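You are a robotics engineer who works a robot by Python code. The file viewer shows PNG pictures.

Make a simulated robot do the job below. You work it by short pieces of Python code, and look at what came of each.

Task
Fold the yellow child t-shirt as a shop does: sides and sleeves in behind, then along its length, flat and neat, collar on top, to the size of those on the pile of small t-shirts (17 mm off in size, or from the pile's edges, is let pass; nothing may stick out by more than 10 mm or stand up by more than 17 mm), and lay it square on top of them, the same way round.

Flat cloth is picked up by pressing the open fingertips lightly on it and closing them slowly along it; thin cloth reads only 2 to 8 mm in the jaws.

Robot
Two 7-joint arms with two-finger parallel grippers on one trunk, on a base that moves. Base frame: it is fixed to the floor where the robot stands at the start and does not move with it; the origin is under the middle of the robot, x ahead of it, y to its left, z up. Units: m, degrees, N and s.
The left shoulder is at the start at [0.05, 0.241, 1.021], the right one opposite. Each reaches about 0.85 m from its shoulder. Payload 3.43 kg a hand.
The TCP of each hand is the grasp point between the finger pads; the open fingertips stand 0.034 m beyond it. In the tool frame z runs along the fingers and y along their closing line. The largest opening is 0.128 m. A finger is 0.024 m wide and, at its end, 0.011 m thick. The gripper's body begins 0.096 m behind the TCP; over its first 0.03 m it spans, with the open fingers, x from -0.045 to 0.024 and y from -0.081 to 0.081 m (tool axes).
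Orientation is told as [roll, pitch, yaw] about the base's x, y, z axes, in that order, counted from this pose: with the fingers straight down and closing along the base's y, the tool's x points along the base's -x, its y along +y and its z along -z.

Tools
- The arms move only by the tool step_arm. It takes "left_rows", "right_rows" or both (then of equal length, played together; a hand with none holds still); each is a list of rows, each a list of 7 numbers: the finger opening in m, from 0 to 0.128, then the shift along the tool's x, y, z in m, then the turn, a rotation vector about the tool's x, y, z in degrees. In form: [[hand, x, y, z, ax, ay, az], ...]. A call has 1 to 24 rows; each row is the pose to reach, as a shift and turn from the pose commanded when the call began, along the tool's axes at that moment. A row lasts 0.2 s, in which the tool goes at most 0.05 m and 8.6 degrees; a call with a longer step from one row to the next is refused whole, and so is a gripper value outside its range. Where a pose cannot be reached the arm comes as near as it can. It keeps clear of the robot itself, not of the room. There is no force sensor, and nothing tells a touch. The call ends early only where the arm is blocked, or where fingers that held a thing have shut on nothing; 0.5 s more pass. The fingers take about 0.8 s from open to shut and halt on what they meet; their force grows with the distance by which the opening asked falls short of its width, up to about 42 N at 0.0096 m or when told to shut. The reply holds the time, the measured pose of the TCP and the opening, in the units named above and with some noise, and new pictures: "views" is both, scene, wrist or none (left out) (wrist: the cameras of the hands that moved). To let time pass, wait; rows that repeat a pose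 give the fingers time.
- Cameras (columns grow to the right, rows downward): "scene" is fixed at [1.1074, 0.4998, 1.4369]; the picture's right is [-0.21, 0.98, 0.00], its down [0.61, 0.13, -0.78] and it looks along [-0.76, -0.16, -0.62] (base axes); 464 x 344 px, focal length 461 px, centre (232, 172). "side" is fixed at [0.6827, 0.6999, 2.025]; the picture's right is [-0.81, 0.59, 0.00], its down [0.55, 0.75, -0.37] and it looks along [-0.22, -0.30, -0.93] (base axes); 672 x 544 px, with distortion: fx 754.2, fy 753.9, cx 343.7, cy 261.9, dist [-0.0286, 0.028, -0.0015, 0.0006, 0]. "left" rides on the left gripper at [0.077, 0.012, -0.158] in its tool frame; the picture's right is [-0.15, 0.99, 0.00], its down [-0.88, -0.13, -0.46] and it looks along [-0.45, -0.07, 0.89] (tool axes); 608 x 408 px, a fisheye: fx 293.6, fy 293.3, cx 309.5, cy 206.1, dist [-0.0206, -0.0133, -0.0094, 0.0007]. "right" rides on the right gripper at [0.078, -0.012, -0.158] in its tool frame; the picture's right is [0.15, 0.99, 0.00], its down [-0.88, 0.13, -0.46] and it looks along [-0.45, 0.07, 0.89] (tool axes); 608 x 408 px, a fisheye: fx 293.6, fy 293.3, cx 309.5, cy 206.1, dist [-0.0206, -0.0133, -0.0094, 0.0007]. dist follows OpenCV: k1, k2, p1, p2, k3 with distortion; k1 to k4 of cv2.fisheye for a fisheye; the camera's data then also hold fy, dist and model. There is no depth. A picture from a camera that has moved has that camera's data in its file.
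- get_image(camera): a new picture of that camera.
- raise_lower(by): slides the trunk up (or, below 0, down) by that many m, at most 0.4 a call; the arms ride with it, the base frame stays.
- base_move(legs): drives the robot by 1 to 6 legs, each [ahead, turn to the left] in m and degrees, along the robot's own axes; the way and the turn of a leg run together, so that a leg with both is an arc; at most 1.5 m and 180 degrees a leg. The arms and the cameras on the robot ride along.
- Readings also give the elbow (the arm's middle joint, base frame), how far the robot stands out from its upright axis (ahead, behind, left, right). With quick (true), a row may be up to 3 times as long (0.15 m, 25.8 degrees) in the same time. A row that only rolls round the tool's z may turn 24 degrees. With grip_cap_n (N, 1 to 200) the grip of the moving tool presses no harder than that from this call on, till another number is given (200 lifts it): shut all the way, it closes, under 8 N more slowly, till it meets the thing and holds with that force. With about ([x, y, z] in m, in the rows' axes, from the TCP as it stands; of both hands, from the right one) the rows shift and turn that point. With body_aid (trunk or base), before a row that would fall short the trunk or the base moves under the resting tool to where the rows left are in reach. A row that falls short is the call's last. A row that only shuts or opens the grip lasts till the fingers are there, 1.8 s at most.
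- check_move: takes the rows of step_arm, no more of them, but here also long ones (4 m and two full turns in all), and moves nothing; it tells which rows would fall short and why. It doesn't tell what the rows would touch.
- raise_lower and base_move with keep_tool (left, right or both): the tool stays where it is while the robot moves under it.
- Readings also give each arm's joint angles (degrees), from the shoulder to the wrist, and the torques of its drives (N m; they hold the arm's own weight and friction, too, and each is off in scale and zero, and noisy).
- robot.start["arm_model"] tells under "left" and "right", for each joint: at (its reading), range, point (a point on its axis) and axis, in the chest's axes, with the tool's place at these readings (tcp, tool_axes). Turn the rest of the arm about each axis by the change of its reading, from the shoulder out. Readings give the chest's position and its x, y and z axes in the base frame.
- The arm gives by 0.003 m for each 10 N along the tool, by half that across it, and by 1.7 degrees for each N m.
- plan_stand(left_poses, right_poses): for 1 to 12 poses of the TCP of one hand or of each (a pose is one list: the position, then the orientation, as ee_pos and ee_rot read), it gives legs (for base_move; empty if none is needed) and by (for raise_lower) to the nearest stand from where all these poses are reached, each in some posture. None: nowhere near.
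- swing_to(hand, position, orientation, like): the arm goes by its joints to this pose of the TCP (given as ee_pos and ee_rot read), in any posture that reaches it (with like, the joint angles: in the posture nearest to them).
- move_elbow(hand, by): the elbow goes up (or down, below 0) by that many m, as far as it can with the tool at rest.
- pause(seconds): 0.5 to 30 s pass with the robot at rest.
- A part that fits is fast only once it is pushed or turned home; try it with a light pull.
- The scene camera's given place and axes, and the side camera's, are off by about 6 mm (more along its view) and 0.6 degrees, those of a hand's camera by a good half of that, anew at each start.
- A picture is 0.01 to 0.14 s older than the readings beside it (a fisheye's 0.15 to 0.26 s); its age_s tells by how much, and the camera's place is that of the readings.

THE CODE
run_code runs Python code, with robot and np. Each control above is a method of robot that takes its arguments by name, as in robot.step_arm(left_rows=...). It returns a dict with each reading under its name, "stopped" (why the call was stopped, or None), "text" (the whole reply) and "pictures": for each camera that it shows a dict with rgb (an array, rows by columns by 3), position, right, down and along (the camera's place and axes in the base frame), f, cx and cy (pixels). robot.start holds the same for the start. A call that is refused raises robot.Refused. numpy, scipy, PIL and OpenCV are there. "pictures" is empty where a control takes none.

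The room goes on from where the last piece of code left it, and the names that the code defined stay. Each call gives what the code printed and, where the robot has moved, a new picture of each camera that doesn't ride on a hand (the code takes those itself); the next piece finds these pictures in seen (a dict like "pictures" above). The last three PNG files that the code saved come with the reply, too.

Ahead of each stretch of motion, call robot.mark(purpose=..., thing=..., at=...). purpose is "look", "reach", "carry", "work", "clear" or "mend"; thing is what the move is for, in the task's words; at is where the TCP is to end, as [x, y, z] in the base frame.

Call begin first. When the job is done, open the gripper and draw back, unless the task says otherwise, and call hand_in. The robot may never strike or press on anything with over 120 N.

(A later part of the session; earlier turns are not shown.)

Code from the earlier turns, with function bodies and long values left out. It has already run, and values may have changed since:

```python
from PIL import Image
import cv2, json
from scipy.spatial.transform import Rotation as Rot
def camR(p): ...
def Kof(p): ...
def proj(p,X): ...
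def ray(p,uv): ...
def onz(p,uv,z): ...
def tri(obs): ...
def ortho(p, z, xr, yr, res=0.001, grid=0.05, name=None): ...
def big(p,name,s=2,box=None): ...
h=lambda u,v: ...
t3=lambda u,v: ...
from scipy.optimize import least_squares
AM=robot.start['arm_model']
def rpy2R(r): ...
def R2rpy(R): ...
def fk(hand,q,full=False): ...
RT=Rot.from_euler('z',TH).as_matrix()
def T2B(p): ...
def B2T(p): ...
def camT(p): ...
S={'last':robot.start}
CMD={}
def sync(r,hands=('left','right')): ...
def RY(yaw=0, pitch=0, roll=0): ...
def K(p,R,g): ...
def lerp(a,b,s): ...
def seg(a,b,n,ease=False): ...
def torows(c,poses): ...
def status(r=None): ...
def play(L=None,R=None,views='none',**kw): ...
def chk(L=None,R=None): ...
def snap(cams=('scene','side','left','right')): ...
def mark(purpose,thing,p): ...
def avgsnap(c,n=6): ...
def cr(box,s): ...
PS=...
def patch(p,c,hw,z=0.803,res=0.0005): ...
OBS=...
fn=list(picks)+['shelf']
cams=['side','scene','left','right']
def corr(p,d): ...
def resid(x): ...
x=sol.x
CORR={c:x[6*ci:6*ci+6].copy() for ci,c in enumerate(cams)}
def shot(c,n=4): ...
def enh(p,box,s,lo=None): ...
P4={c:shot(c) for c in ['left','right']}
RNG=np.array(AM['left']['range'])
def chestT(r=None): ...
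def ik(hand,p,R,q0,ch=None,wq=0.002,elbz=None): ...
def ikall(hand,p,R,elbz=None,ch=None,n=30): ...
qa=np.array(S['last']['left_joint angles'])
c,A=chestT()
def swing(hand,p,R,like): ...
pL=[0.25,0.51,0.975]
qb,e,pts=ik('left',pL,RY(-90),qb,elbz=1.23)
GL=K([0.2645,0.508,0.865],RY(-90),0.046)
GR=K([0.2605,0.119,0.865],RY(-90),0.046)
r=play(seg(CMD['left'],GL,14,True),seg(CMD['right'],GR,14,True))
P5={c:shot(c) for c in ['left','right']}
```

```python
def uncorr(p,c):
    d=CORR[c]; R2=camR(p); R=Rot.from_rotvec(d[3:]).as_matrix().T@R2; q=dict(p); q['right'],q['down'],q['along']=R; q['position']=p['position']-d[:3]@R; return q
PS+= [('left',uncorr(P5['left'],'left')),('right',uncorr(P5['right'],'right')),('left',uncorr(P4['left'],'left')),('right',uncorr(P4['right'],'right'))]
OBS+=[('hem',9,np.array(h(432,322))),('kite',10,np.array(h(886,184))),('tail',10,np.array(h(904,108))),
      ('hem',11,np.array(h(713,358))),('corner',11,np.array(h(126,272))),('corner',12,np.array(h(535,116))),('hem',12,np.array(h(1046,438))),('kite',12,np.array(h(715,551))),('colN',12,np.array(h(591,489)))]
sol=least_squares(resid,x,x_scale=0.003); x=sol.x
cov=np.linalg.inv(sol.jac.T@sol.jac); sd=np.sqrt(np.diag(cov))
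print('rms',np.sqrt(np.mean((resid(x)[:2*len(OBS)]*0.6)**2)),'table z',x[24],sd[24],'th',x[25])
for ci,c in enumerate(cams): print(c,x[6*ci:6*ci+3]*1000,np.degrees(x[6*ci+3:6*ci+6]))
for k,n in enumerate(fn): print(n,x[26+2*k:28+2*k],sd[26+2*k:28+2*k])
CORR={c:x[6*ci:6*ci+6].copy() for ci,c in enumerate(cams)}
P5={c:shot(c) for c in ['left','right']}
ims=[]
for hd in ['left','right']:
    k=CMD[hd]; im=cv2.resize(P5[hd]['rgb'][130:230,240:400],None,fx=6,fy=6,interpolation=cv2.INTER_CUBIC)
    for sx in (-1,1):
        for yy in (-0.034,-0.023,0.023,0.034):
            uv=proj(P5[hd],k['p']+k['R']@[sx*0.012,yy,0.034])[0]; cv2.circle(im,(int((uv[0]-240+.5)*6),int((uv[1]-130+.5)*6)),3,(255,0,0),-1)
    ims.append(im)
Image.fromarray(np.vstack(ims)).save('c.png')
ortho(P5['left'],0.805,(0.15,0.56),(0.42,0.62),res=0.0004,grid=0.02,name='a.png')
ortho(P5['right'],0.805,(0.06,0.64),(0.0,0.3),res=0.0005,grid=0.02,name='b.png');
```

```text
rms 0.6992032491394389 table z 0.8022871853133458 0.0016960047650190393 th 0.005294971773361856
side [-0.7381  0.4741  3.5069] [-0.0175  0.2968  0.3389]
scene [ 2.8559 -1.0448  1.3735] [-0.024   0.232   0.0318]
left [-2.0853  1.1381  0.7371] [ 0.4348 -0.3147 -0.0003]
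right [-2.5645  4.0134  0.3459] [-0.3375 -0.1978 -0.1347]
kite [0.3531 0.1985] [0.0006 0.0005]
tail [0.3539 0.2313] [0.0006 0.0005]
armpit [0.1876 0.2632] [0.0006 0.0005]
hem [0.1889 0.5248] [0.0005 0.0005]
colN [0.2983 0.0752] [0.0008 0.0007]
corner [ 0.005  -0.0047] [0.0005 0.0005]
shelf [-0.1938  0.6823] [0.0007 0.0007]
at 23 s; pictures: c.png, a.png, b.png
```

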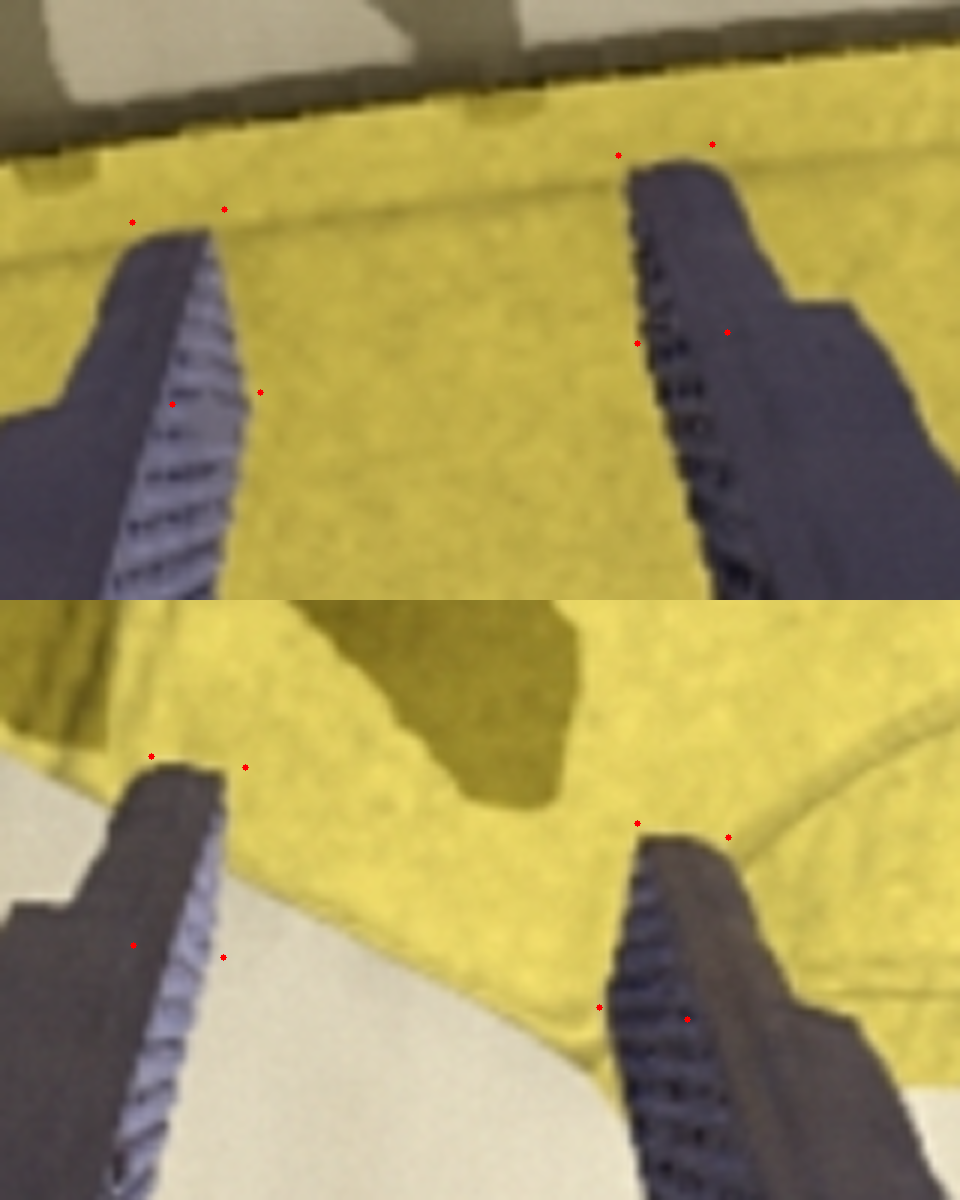

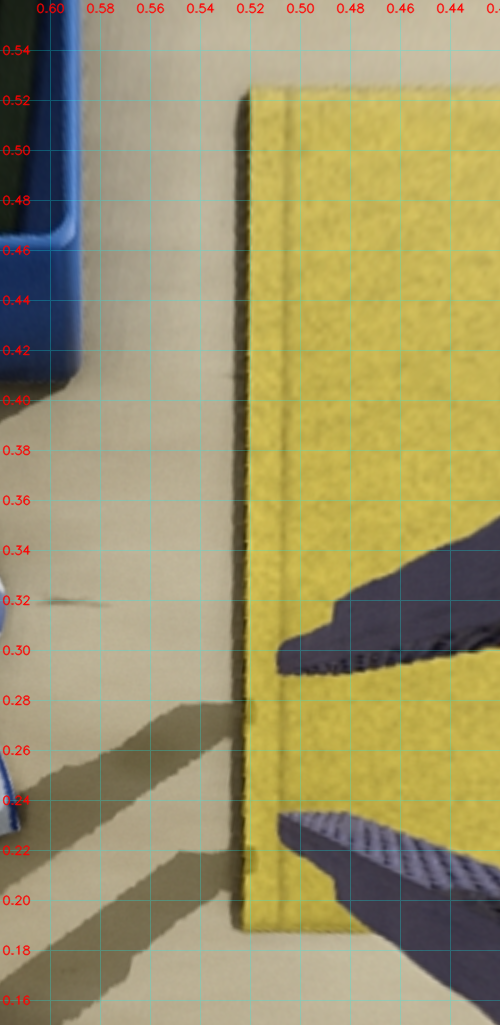

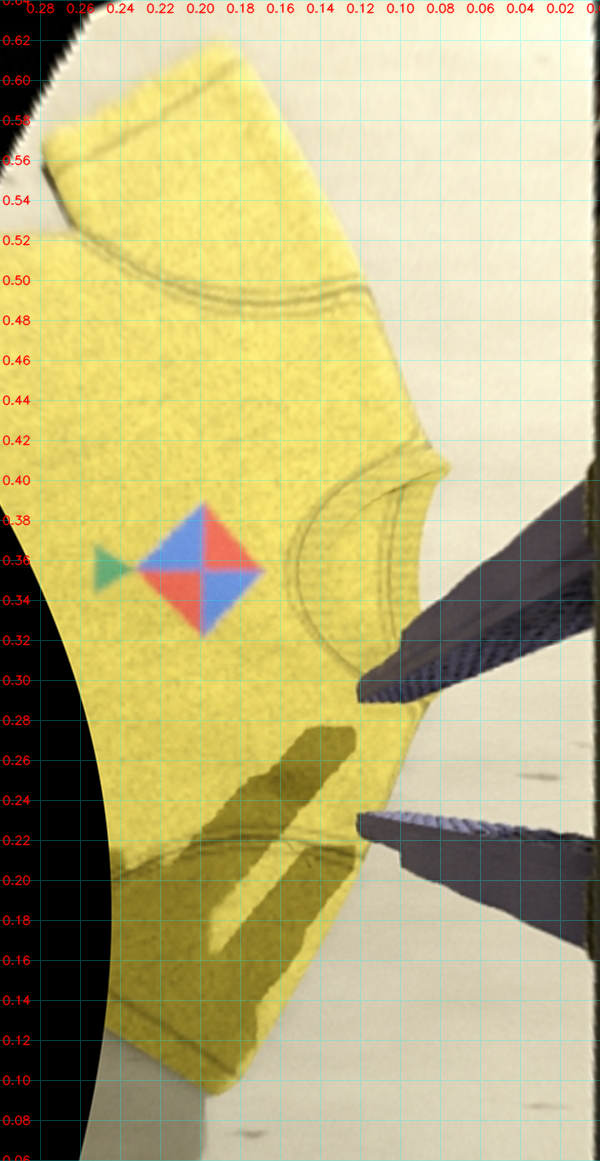

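```python
GL=K([0.2635,0.507,0.837],RY(-90),0.046); GR=K([0.2605,0.121,0.837],RY(-90),0.046)
mark('reach','yellow child t-shirt',GL['p'])
def tq(r=None):
    r=r or S['last']; print('tq',r['left_joint torques'],r['right_joint torques'])
r=play(seg(CMD['left'],GL,5,True),seg(CMD['right'],GR,5,True)); status(); tq()
def hands(n=2,box=(170,60,450,300),s=3,name='a.png'):
    Q={c:shot(c,n) for c in ['left','right']}
    Image.fromarray(np.hstack([cv2.resize(Q[c]['rgb'][box[1]:box[3],box[0]:box[2]],None,fx=s,fy=s,interpolation=cv2.INTER_CUBIC) for c in Q])).save(name); return Q
Q=hands()
```

```text
left T [0.2638 0.5064 0.8377] err [ 0.3 -0.6  0.7] rpy [  0.1  -0.2 -89.8] w 0.0455 q [84.0, 38.7, -102.4, 78.3, 88.7, -73.1, -49.4] elb [0.0322 0.6785 1.161 ]
right T [0.2602 0.1201 0.8373] err [-0.3 -0.9  0.3] rpy [  0.    0.2 -89.8] w 0.0459 q [97.2, 19.2, -125.5, 75.7, -73.2, 60.1, -40.5] elb [ 0.0759 -0.069   1.217 ]
t 24.6 base T [-0.2727  0.2624] -0.2 chest z 1.1916 out [0.6, 0.28, 0.49, 0.4] stopped None
tq [14.04, 0.68, 5.73, 0.22, 0.02, 0.24, -0.02] [15.42, 0.49, 4.98, -1.85, 0.08, -0.05, 0.03]
at 25 s; pictures: scene, side, a.png
```

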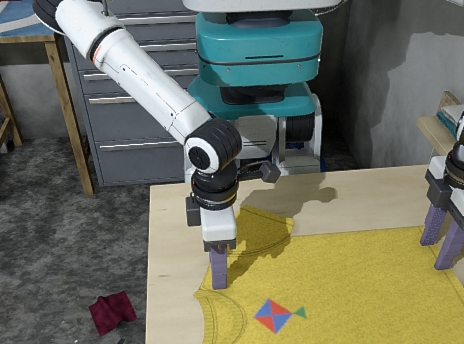

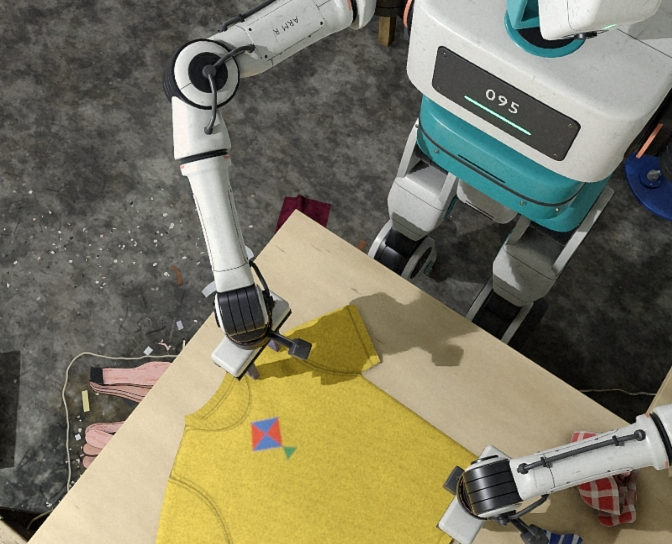

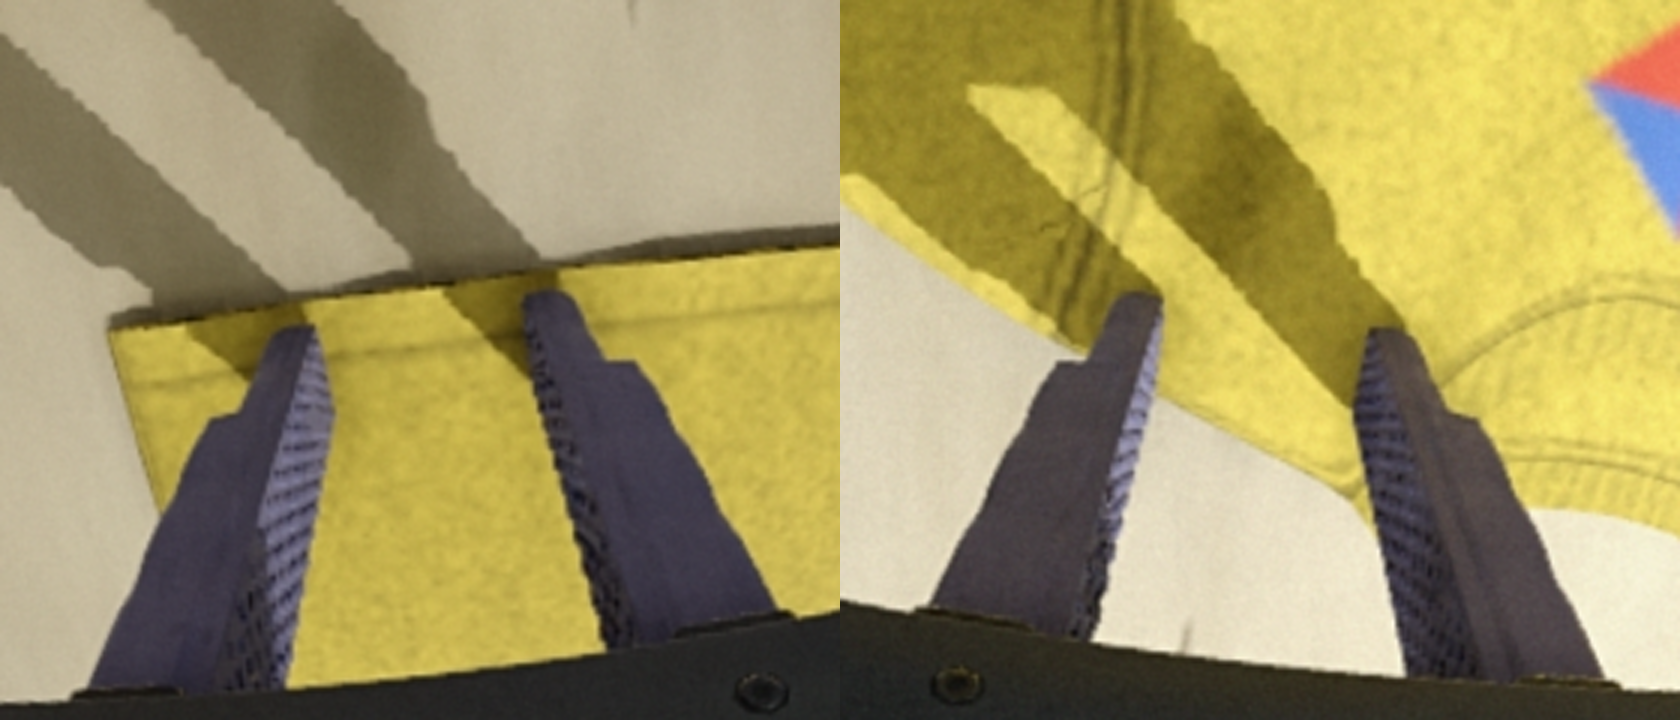

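```python
def pinch(hs,dz=-0.001,g0=0.046):
    gs=list(np.arange(g0-0.004,0.0125,-0.004))+[0.006,0,0]
    out={}
    for hd in hs:
        c=CMD[hd]; out[hd]=[K(c['p']+[0,0,dz],c['R'],g) for g in gs]
    return play(out.get('left'),out.get('right'))
mark('work','yellow child t-shirt',GL['p'])
r=pinch(['left','right']); status(); tq(); Q=hands()
```

```text
left T [0.2637 0.506  0.8375] err [ 0.2 -1.   1.5] rpy [  0.   -0.3 -89.7] w 0.0033 q [83.7, 38.6, -102.1, 78.1, 88.7, -73.2, -49.5] elb [0.0319 0.6775 1.16  ]
right T [0.2598 0.1214 0.8369] err [-0.7  0.4  0.9] rpy [ -0.1  -0.1 -89.9] w 0.003 q [97.1, 18.8, -125.5, 75.5, -73.3, 60.3, -40.1] elb [ 0.0765 -0.0671  1.217 ]
t 52.5 base T [-0.2726  0.2623] -0.2 chest z 1.1915 out [0.6, 0.28, 0.49, 0.4] stopped None
tq [13.39, 1.25, 4.86, 0.6, -0.12, 0.19, 0.04] [14.14, 0.19, 4.4, -1.86, 0.11, 0.2, 0.05]
at 53 s; pictures: scene, side, a.png
```

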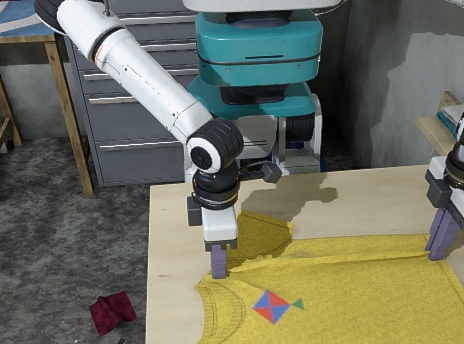

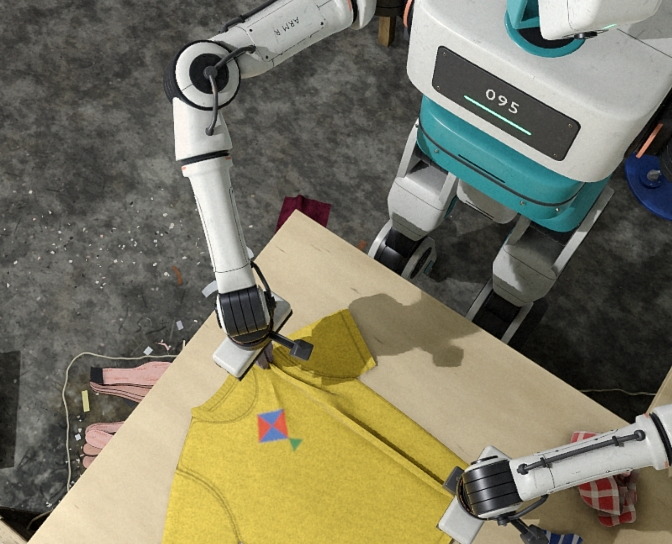

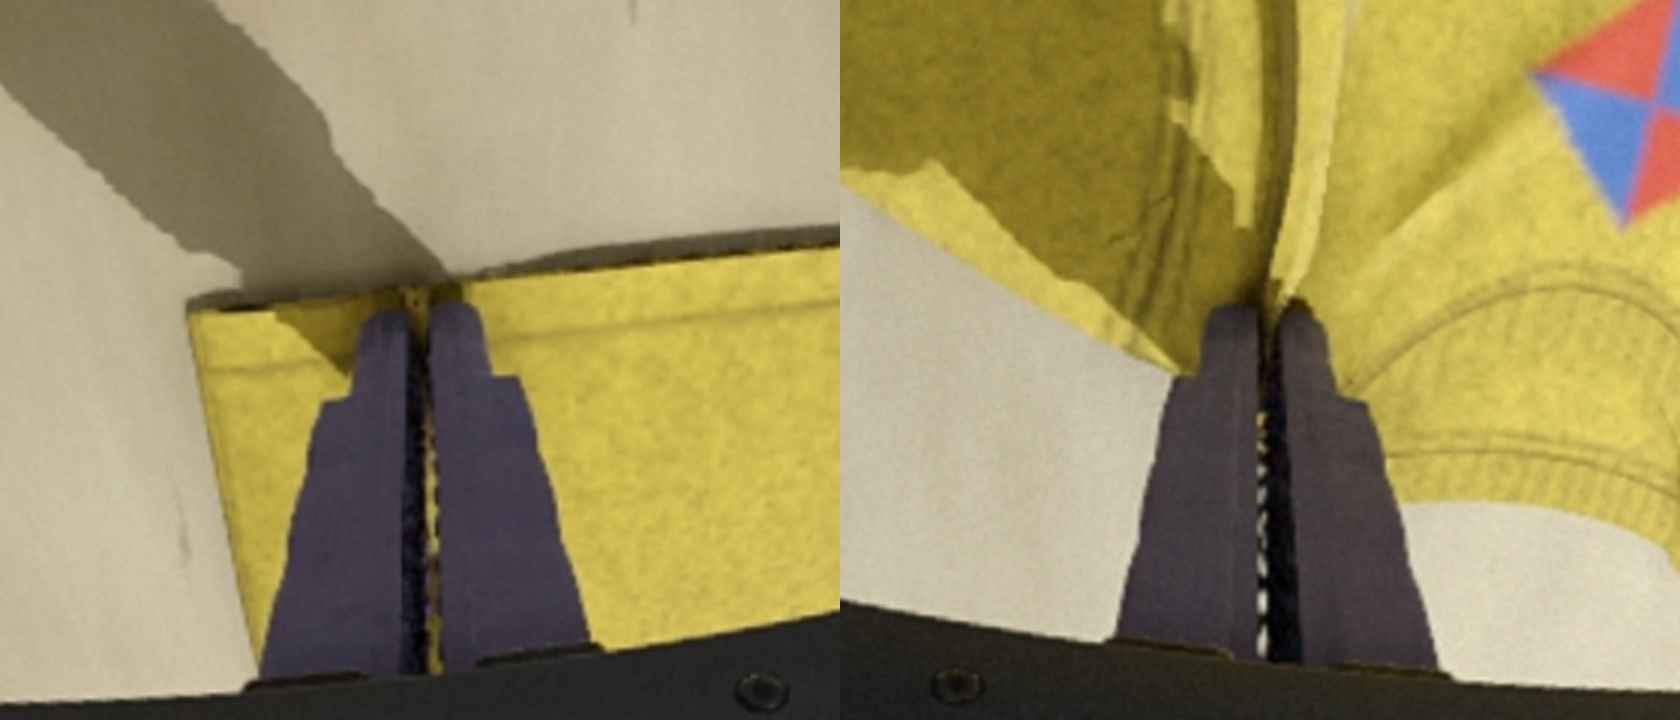

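```python
import time
def both(u,z,tilt=0,g=0.0,du=0.003,vL=0.509,vR=0.119):
    # fingertip at (u,v,z); tilt>0: fingers point away from the robot
    R=Rot.from_euler('y',-tilt,degrees=True).as_matrix()@RY(-90)
    return (K(np.array([u+du/2,vL,z])-R[:,2]*0.034,R,g),K(np.array([u-du/2,vR,z])-R[:,2]*0.034,R,g))
def path(keys,ns,ease=False):
    L=[];R=[];a,b=CMD['left'],CMD['right']
    for (l,r),n in zip(keys,ns):
        L+=seg(a,l,n,ease);R+=seg(b,r,n,ease);a,b=l,r
    return L,R
L,R=path([both(0.262,0.90)],[8],True)
mark('work','yellow child t-shirt',L[-1]['p'])
t0=time.time(); r=play(L,R); print('wall',time.time()-t0); status(); tq(); Q=hands(box=(0,0,608,330),s=1.5)
```

```text
wall 19.449069261550903
left T [0.264  0.5083 0.9341] err [ 0.5 -0.7  0.1] rpy [ -0.1  -0.3 -89.8] w 0.0033 q [93.3, 41.3, -99.1, 82.4, 93.7, -83.4, -49.0] elb [0.0253 0.6893 1.203 ]
right T [0.2602 0.119  0.9336] err [-0.3 -0.  -0.4] rpy [ -0.2  -0.1 -89.9] w 0.003 q [107.5, 22.0, -122.2, 80.1, -68.2, 69.2, -40.8] elb [ 0.0625 -0.0835  1.27  ]
t 54.6 base T [-0.2726  0.2623] -0.2 chest z 1.192 out [0.6, 0.28, 0.5, 0.42] stopped None
tq [15.24, 0.52, 6.29, 0.36, -0.07, 0.02, 0.06] [15.04, -0.25, 5.25, -2.73, -0.06, 0.25, 0.02]
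at 55 s; pictures: scene, side, a.png
```

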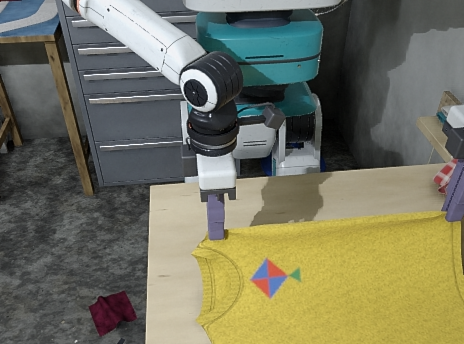

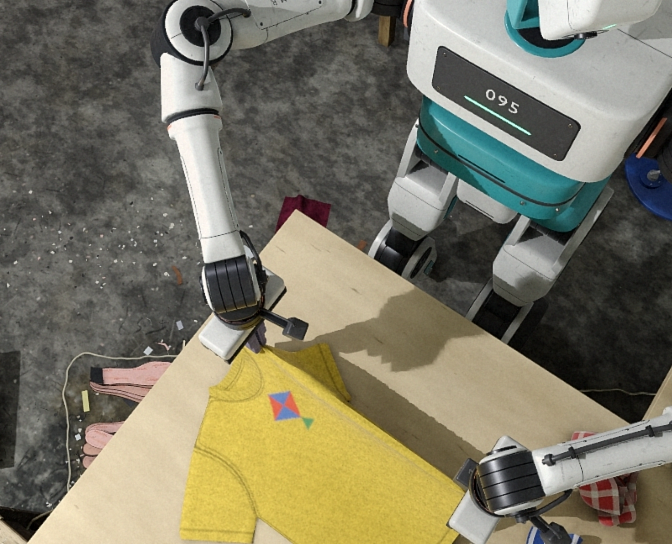

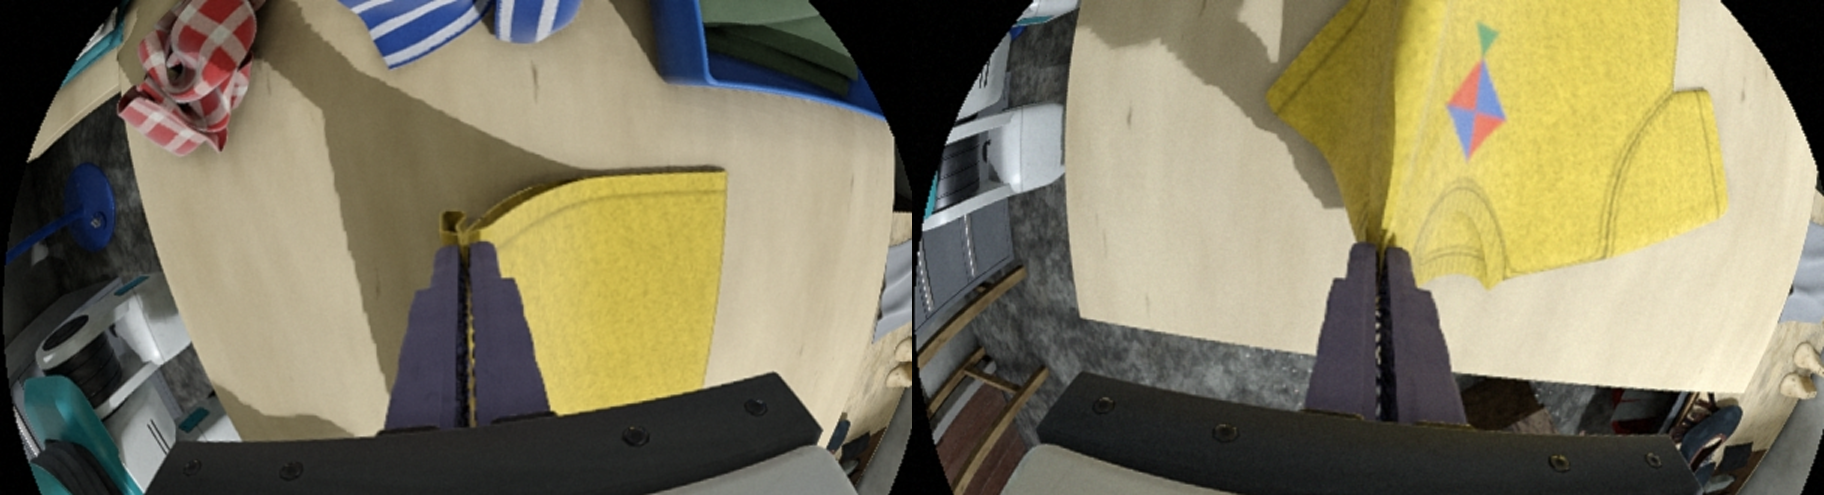

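```python
Q={c:shot(c,10) for c in ['left','right','scene']}
def zoom(p,box,s,gam=1.0):
    im=p['rgb'][box[1]:box[3],box[0]:box[2]].astype(np.float32)/255
    return cv2.resize((im**gam*255).astype(np.uint8),None,fx=s,fy=s,interpolation=cv2.INTER_CUBIC)
Image.fromarray(zoom(Q['left'],(270,100,410,190),10,0.7)).save('a.png')
Image.fromarray(zoom(Q['scene'],(170,180,464,344),5,0.8)).save('b.png')
```

```text
at 55 s; pictures: a.png, b.png
```

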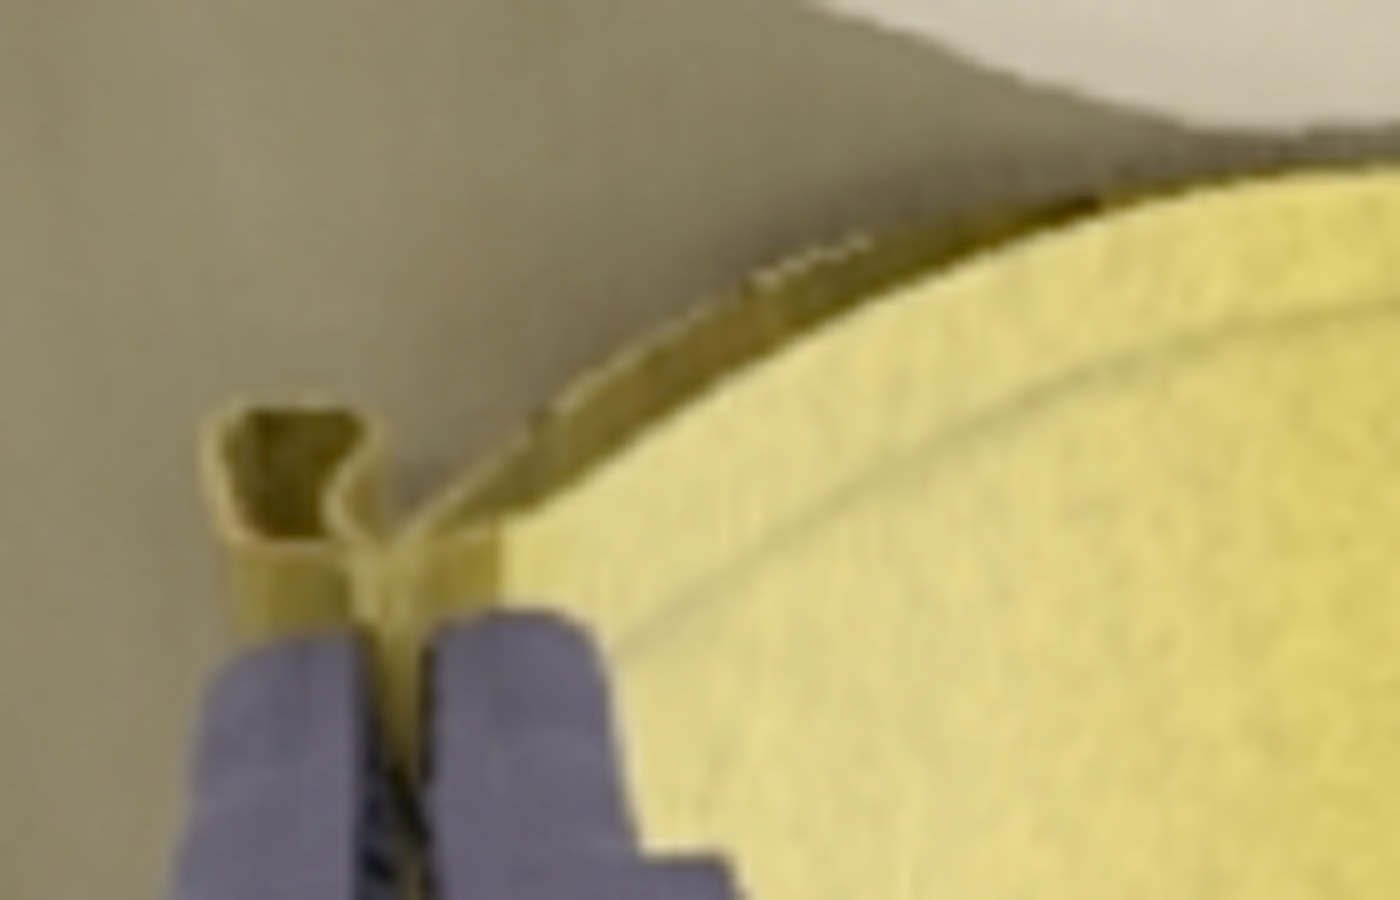

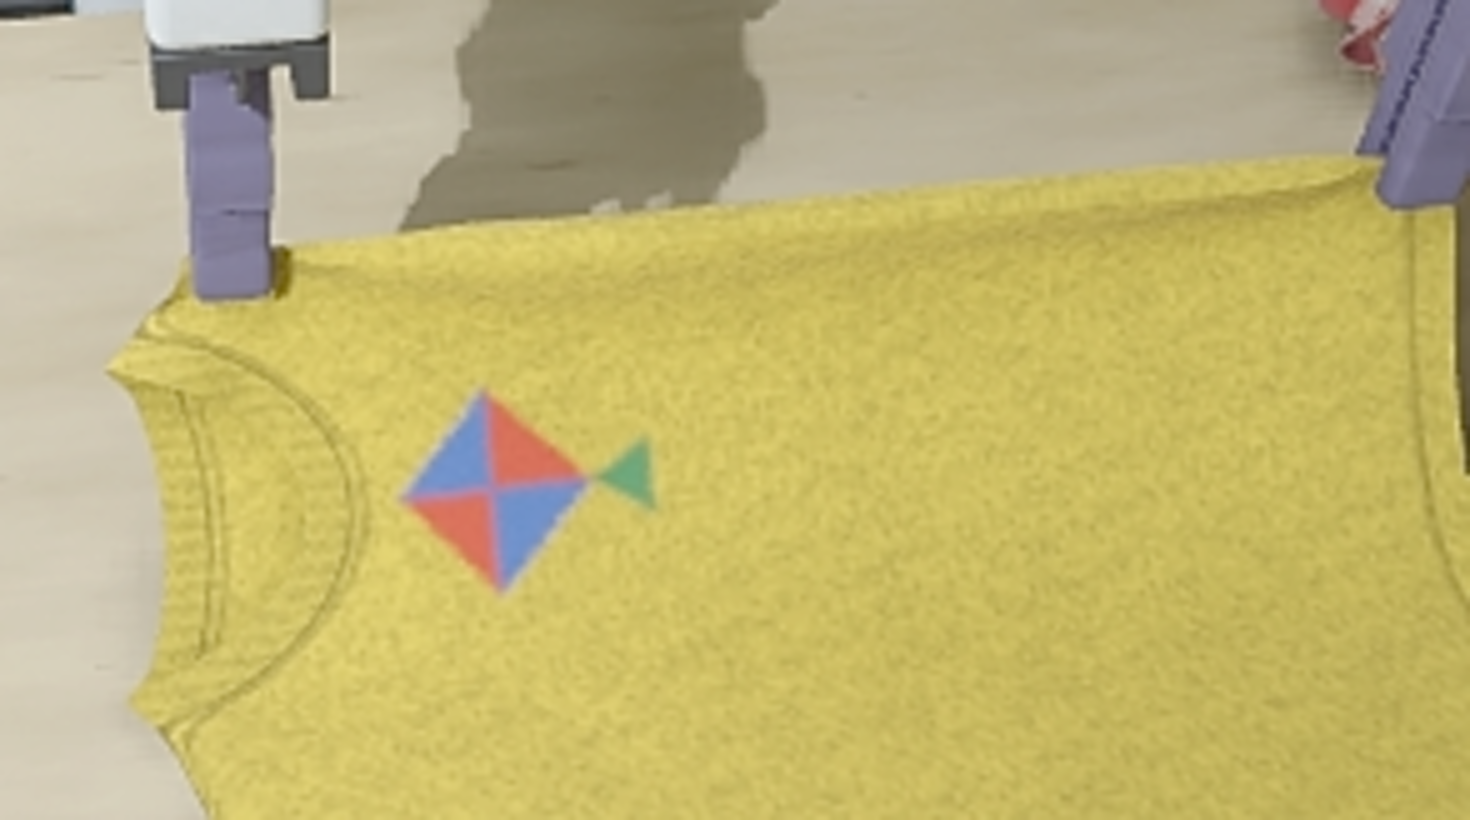

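```python
def spline(keys,n,ease=True):
    from scipy.interpolate import PchipInterpolator,CubicSpline
    keys=np.array(keys,float); d=np.r_[0,np.cumsum(np.linalg.norm(np.diff(keys[:,:2],axis=0),axis=1)+1e-4)]
    f=PchipInterpolator(d,keys); s=np.arange(1,n+1)/n
    if ease: s=0.55*s+0.45*(0.5-0.5*np.cos(np.pi*s))
    return f(s*d[-1])
def simarm(hand,poses,q0=None,ch=None,every=3):
    q=np.array(q0 if q0 is not None else S['last'][hand+'_joint angles'],float)
    for i,k in enumerate(poses):
        q,e,pts=ik(hand,k['p'],k['R'],q,ch)
        if i%every==0 or i==len(poses)-1: print(hand,i,np.round(k['p'],3),np.round(q),round(e,4),'elb',np.round(pts[3],2),'wr',np.round(pts[5],2))
    return q
# u, z, tilt, dv
ks=spline([[0.262,0.90,0,0],[0.24,1.0,5,-0.005],[0.17,1.11,15,-0.015],[0.09,1.15,22,-0.022],[0.04,1.155,25,-0.025]],22)
L,R=zip(*[both(u,z,t,vL=0.509+dv,vR=0.119+dv) for u,z,t,dv in ks]); L=list(L);R=list(R)
simarm('left',L); simarm('right',R); chk(L,R)
```

```text
left 0 [0.262 0.509 0.944] [ 94.  42. -99.  84.  94. -84. -48.] 0.0 elb [0.02 0.69 1.21] wr [0.26 0.51 1.18]
left 3 [0.254 0.507 0.985] [ 99.  44. -97.  88.  95. -87. -46.] 0.0 elb [0.02 0.7  1.22] wr [0.25 0.51 1.22]
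left 6 [0.238 0.504 1.035] [104.  47. -95.  94.  96. -91. -43.] 0.0 elb [0.   0.71 1.24] wr [0.22 0.5  1.27]
left 9 [0.209 0.5   1.092] [110.  50. -92. 103.  98. -95. -37.] 0.0 elb [-0.02  0.73  1.27] wr [0.17 0.5  1.32]
left 12 [0.166 0.494 1.14 ] [117.  54. -88. 113. 101. -98. -31.] 0.0 elb [-0.04  0.74  1.28] wr [0.11 0.49 1.37]
left 15 [0.113 0.49  1.171] [ 123.   58.  -84.  123.  106. -101.  -23.] 0.0 elb [-0.07  0.75  1.29] wr [0.03 0.49 1.39]
left 18 [0.064 0.486 1.183] [ 128.   61.  -80.  132.  112. -102.  -16.] 0.0 elb [-0.09  0.76  1.3 ] wr [-0.03  0.49  1.4 ]
left 21 [0.027 0.484 1.186] [ 132.   63.  -76.  138.  117. -103.  -10.] 0.0 elb [-0.1   0.77  1.3 ] wr [-0.07  0.48  1.4 ]
right 0 [0.259 0.119 0.944] [ 109.   23. -122.   81.  -68.   70.  -40.] 0.0 elb [ 0.06 -0.09  1.28] wr [0.26 0.12 1.18]
right 3 [0.251 0.117 0.985] [ 114.   25. -121.   86.  -68.   72.  -38.] 0.0 elb [ 0.05 -0.1   1.3 ] wr [0.24 0.12 1.22]
right 6 [0.235 0.114 1.035] [ 121.   28. -119.   92.  -67.   74.  -35.] 0.0 elb [ 0.03 -0.11  1.33] wr [0.21 0.11 1.27]
right 9 [0.206 0.11  1.092] [ 130.   32. -117.  101.  -66.   77.  -31.] 0.0 elb [-0.01 -0.13  1.36] wr [0.17 0.11 1.32]
right 12 [0.163 0.104 1.14 ] [ 139.   37. -114.  111.  -66.   79.  -25.] 0.0 elb [-0.05 -0.16  1.38] wr [0.1  0.1  1.37]
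right 15 [0.11  0.1   1.171] [ 147.   42. -111.  121.  -64.   81.  -18.] 0.0 elb [-0.08 -0.18  1.39] wr [0.03 0.1  1.39]
right 18 [0.061 0.096 1.183] [ 154.   46. -108.  130.  -60.   83.  -12.] 0.0 elb [-0.12 -0.19  1.39] wr [-0.03  0.1   1.4 ]
right 21 [0.024 0.094 1.186] [ 159.   48. -104.  136.  -56.   84.   -8.] 0.0 elb [-0.14 -0.2   1.4 ] wr [-0.08  0.09  1.4 ]
every row is in reach
at 55 s; pictures: scene, side
```

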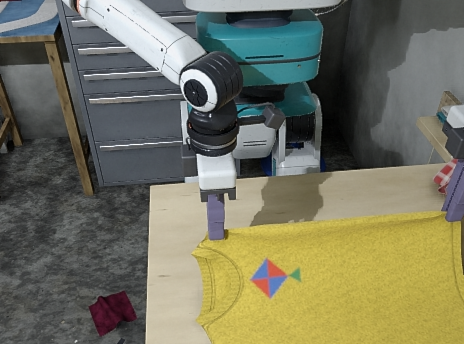

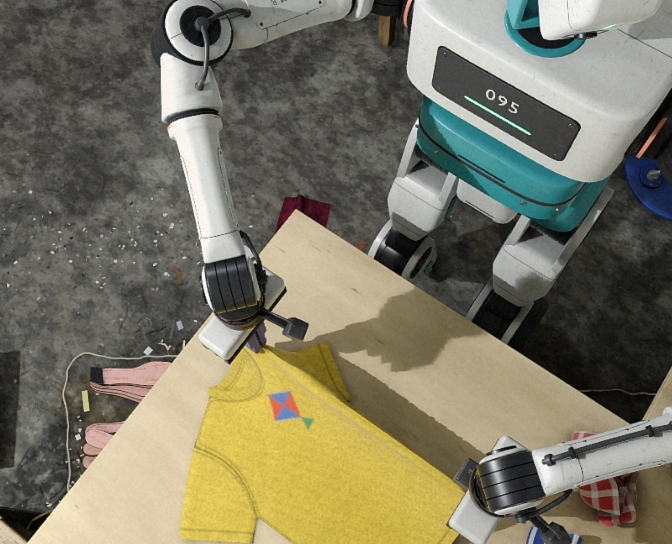

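```python
ks=spline([[0.262,0.90,0,0],[0.245,1.0,4,-0.005],[0.19,1.11,10,-0.015],[0.11,1.15,15,-0.022],[0.05,1.153,18,-0.025]],20)
L,R=zip(*[both(u,z,t,vL=0.509+dv,vR=0.119+dv) for u,z,t,dv in ks]); L=list(L);R=list(R)
mark('work','yellow child t-shirt',L[-1]['p'])
r=play(L,R); status(); tq(); Q=hands(box=(0,0,608,330),s=1.5)
big(shot('scene'),'b.png',3)
```

```text
left T [0.0422 0.4843 1.1851] err [ 1.2  0.3 -0.2] rpy [ 17.6  -0.4 -89.9] w 0.0033 q [128.4, 60.3, -78.4, 130.8, 118.1, -104.6, -14.5] elb [-0.0891  0.7597  1.301 ]
right T [0.038  0.0933 1.1853] err [ 0.  -0.7 -0. ] rpy [ 17.6   0.1 -90. ] w 0.003 q [151.3, 47.3, -103.0, 129.3, -54.9, 87.6, -12.2] elb [-0.11   -0.1971  1.387 ]
t 59.2 base T [-0.2727  0.2624] -0.2 chest z 1.1919 out [0.35, 0.28, 0.56, 0.52] stopped None
tq [6.8, -2.33, 4.3, -3.44, -0.35, 0.06, 0.0] [6.86, -2.09, 3.93, -5.03, -0.29, 0.22, -0.02]
at 60 s; pictures: scene, side, a.png, b.png
```

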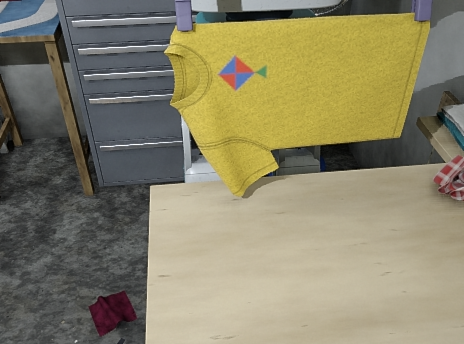

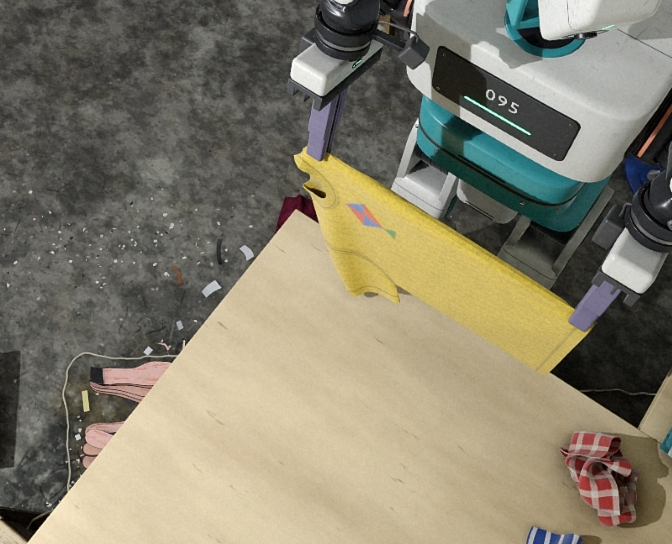

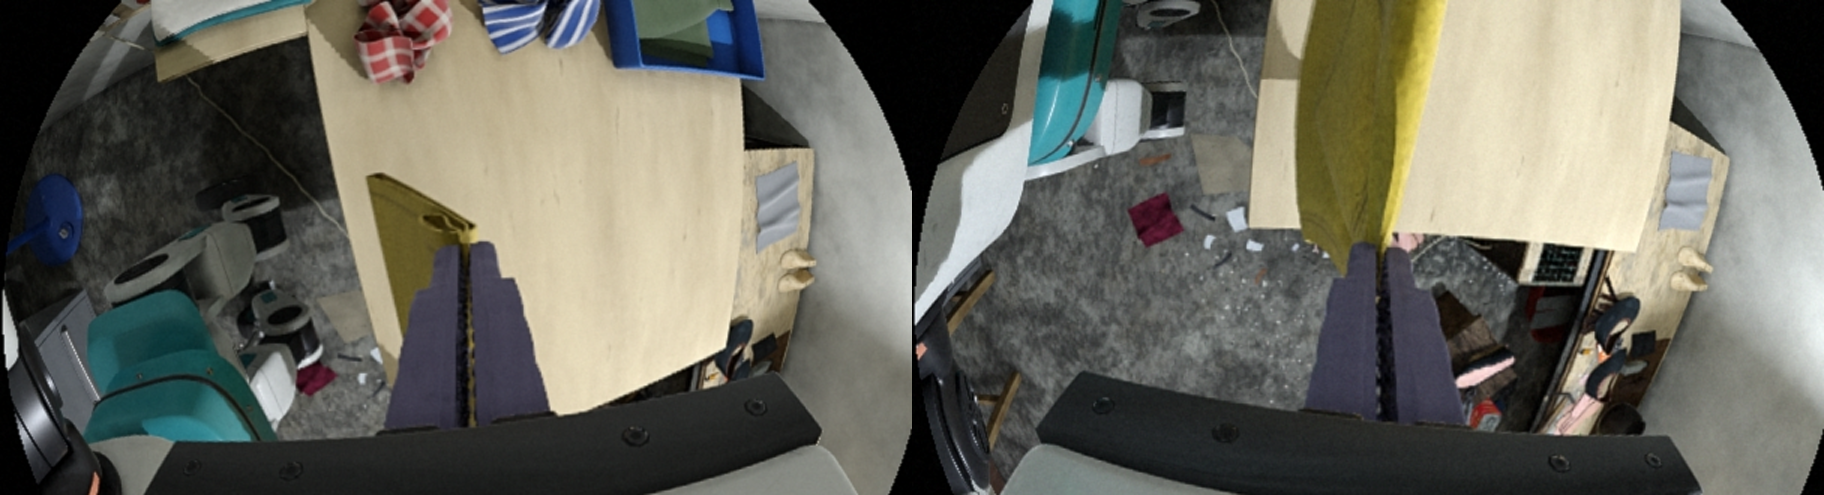

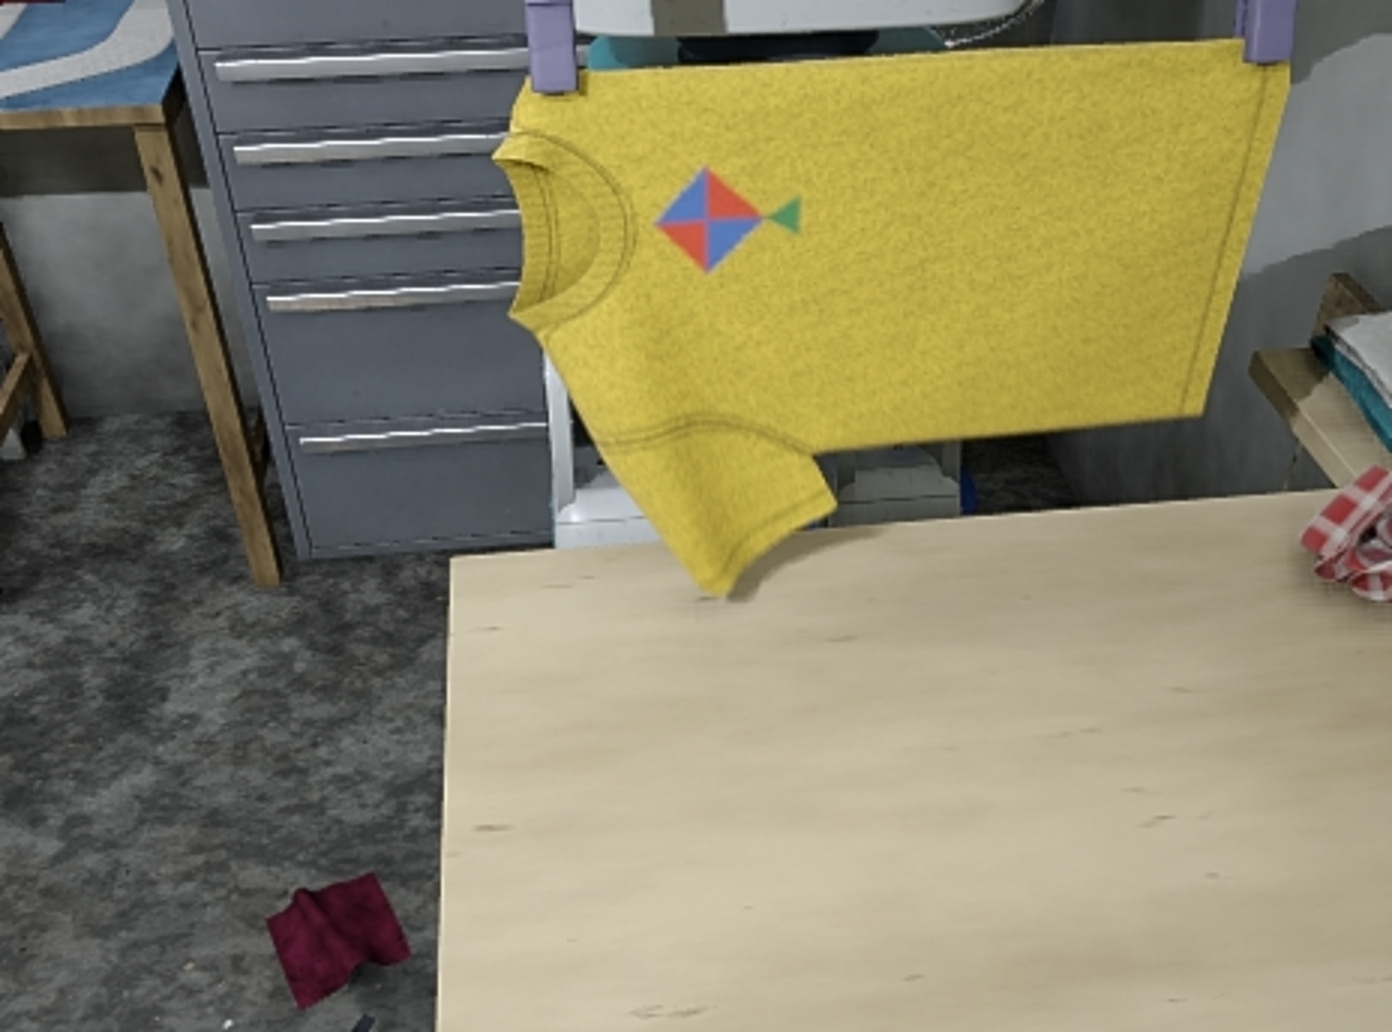

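```python
vL,vR=0.484,0.094
ks=spline([[0.05,1.153,18],[0.10,1.13,15],[0.17,1.07,10],[0.235,1.00,6]],14)
L,R=map(list,zip(*[both(u,z,t,vL=vL,vR=vR) for u,z,t in ks]))
mark('work','yellow child t-shirt',[0.41,vL,0.848])
r=play(L,R); status()
r=robot.base_move(legs=[[0.08,0]]); sync(r); status()
big(shot('side'),'a.png',2); Q=hands(box=(0,0,608,330),s=1.5,name='b.png')
```

```text
left T [0.2337 0.4842 1.0335] err [ 0.7  0.2 -0.3] rpy [  6.3  -0.1 -90. ] w 0.0033 q [103.6, 45.3, -94.7, 96.8, 95.2, -89.9, -38.7] elb [0.0058 0.7064 1.244 ]
right T [0.2302 0.0938 1.033 ] err [ 0.3 -0.2 -0.8] rpy [  5.9   0.2 -90.2] w 0.003 q [119.8, 33.0, -117.0, 95.5, -70.8, 75.3, -34.6] elb [ 0.0174 -0.1357  1.318 ]
t 63.6 base T [-0.2726  0.2623] -0.2 chest z 1.1915 out [0.56, 0.28, 0.51, 0.47] stopped None
left T [0.3164 0.4842 1.0332] err [0. 0. 0.] rpy [  5.8  -0.1 -90. ] w 0.0033 q [103.5, 45.1, -94.6, 96.2, 95.5, -90.2, -39.0] elb [0.0886 0.7048 1.244 ]
right T [0.3125 0.0938 1.033 ] err [0. 0. 0.] rpy [  5.9   0.2 -90.2] w 0.003 q [119.8, 33.0, -117.0, 95.5, -70.8, 75.3, -34.5] elb [ 0.0996 -0.1361  1.318 ]
t 65.0 base T [-0.1864  0.2584] -0.2 chest z 1.1915 out [0.56, 0.28, 0.51, 0.47] stopped None
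at 66 s; pictures: scene, side, a.png, b.png
```

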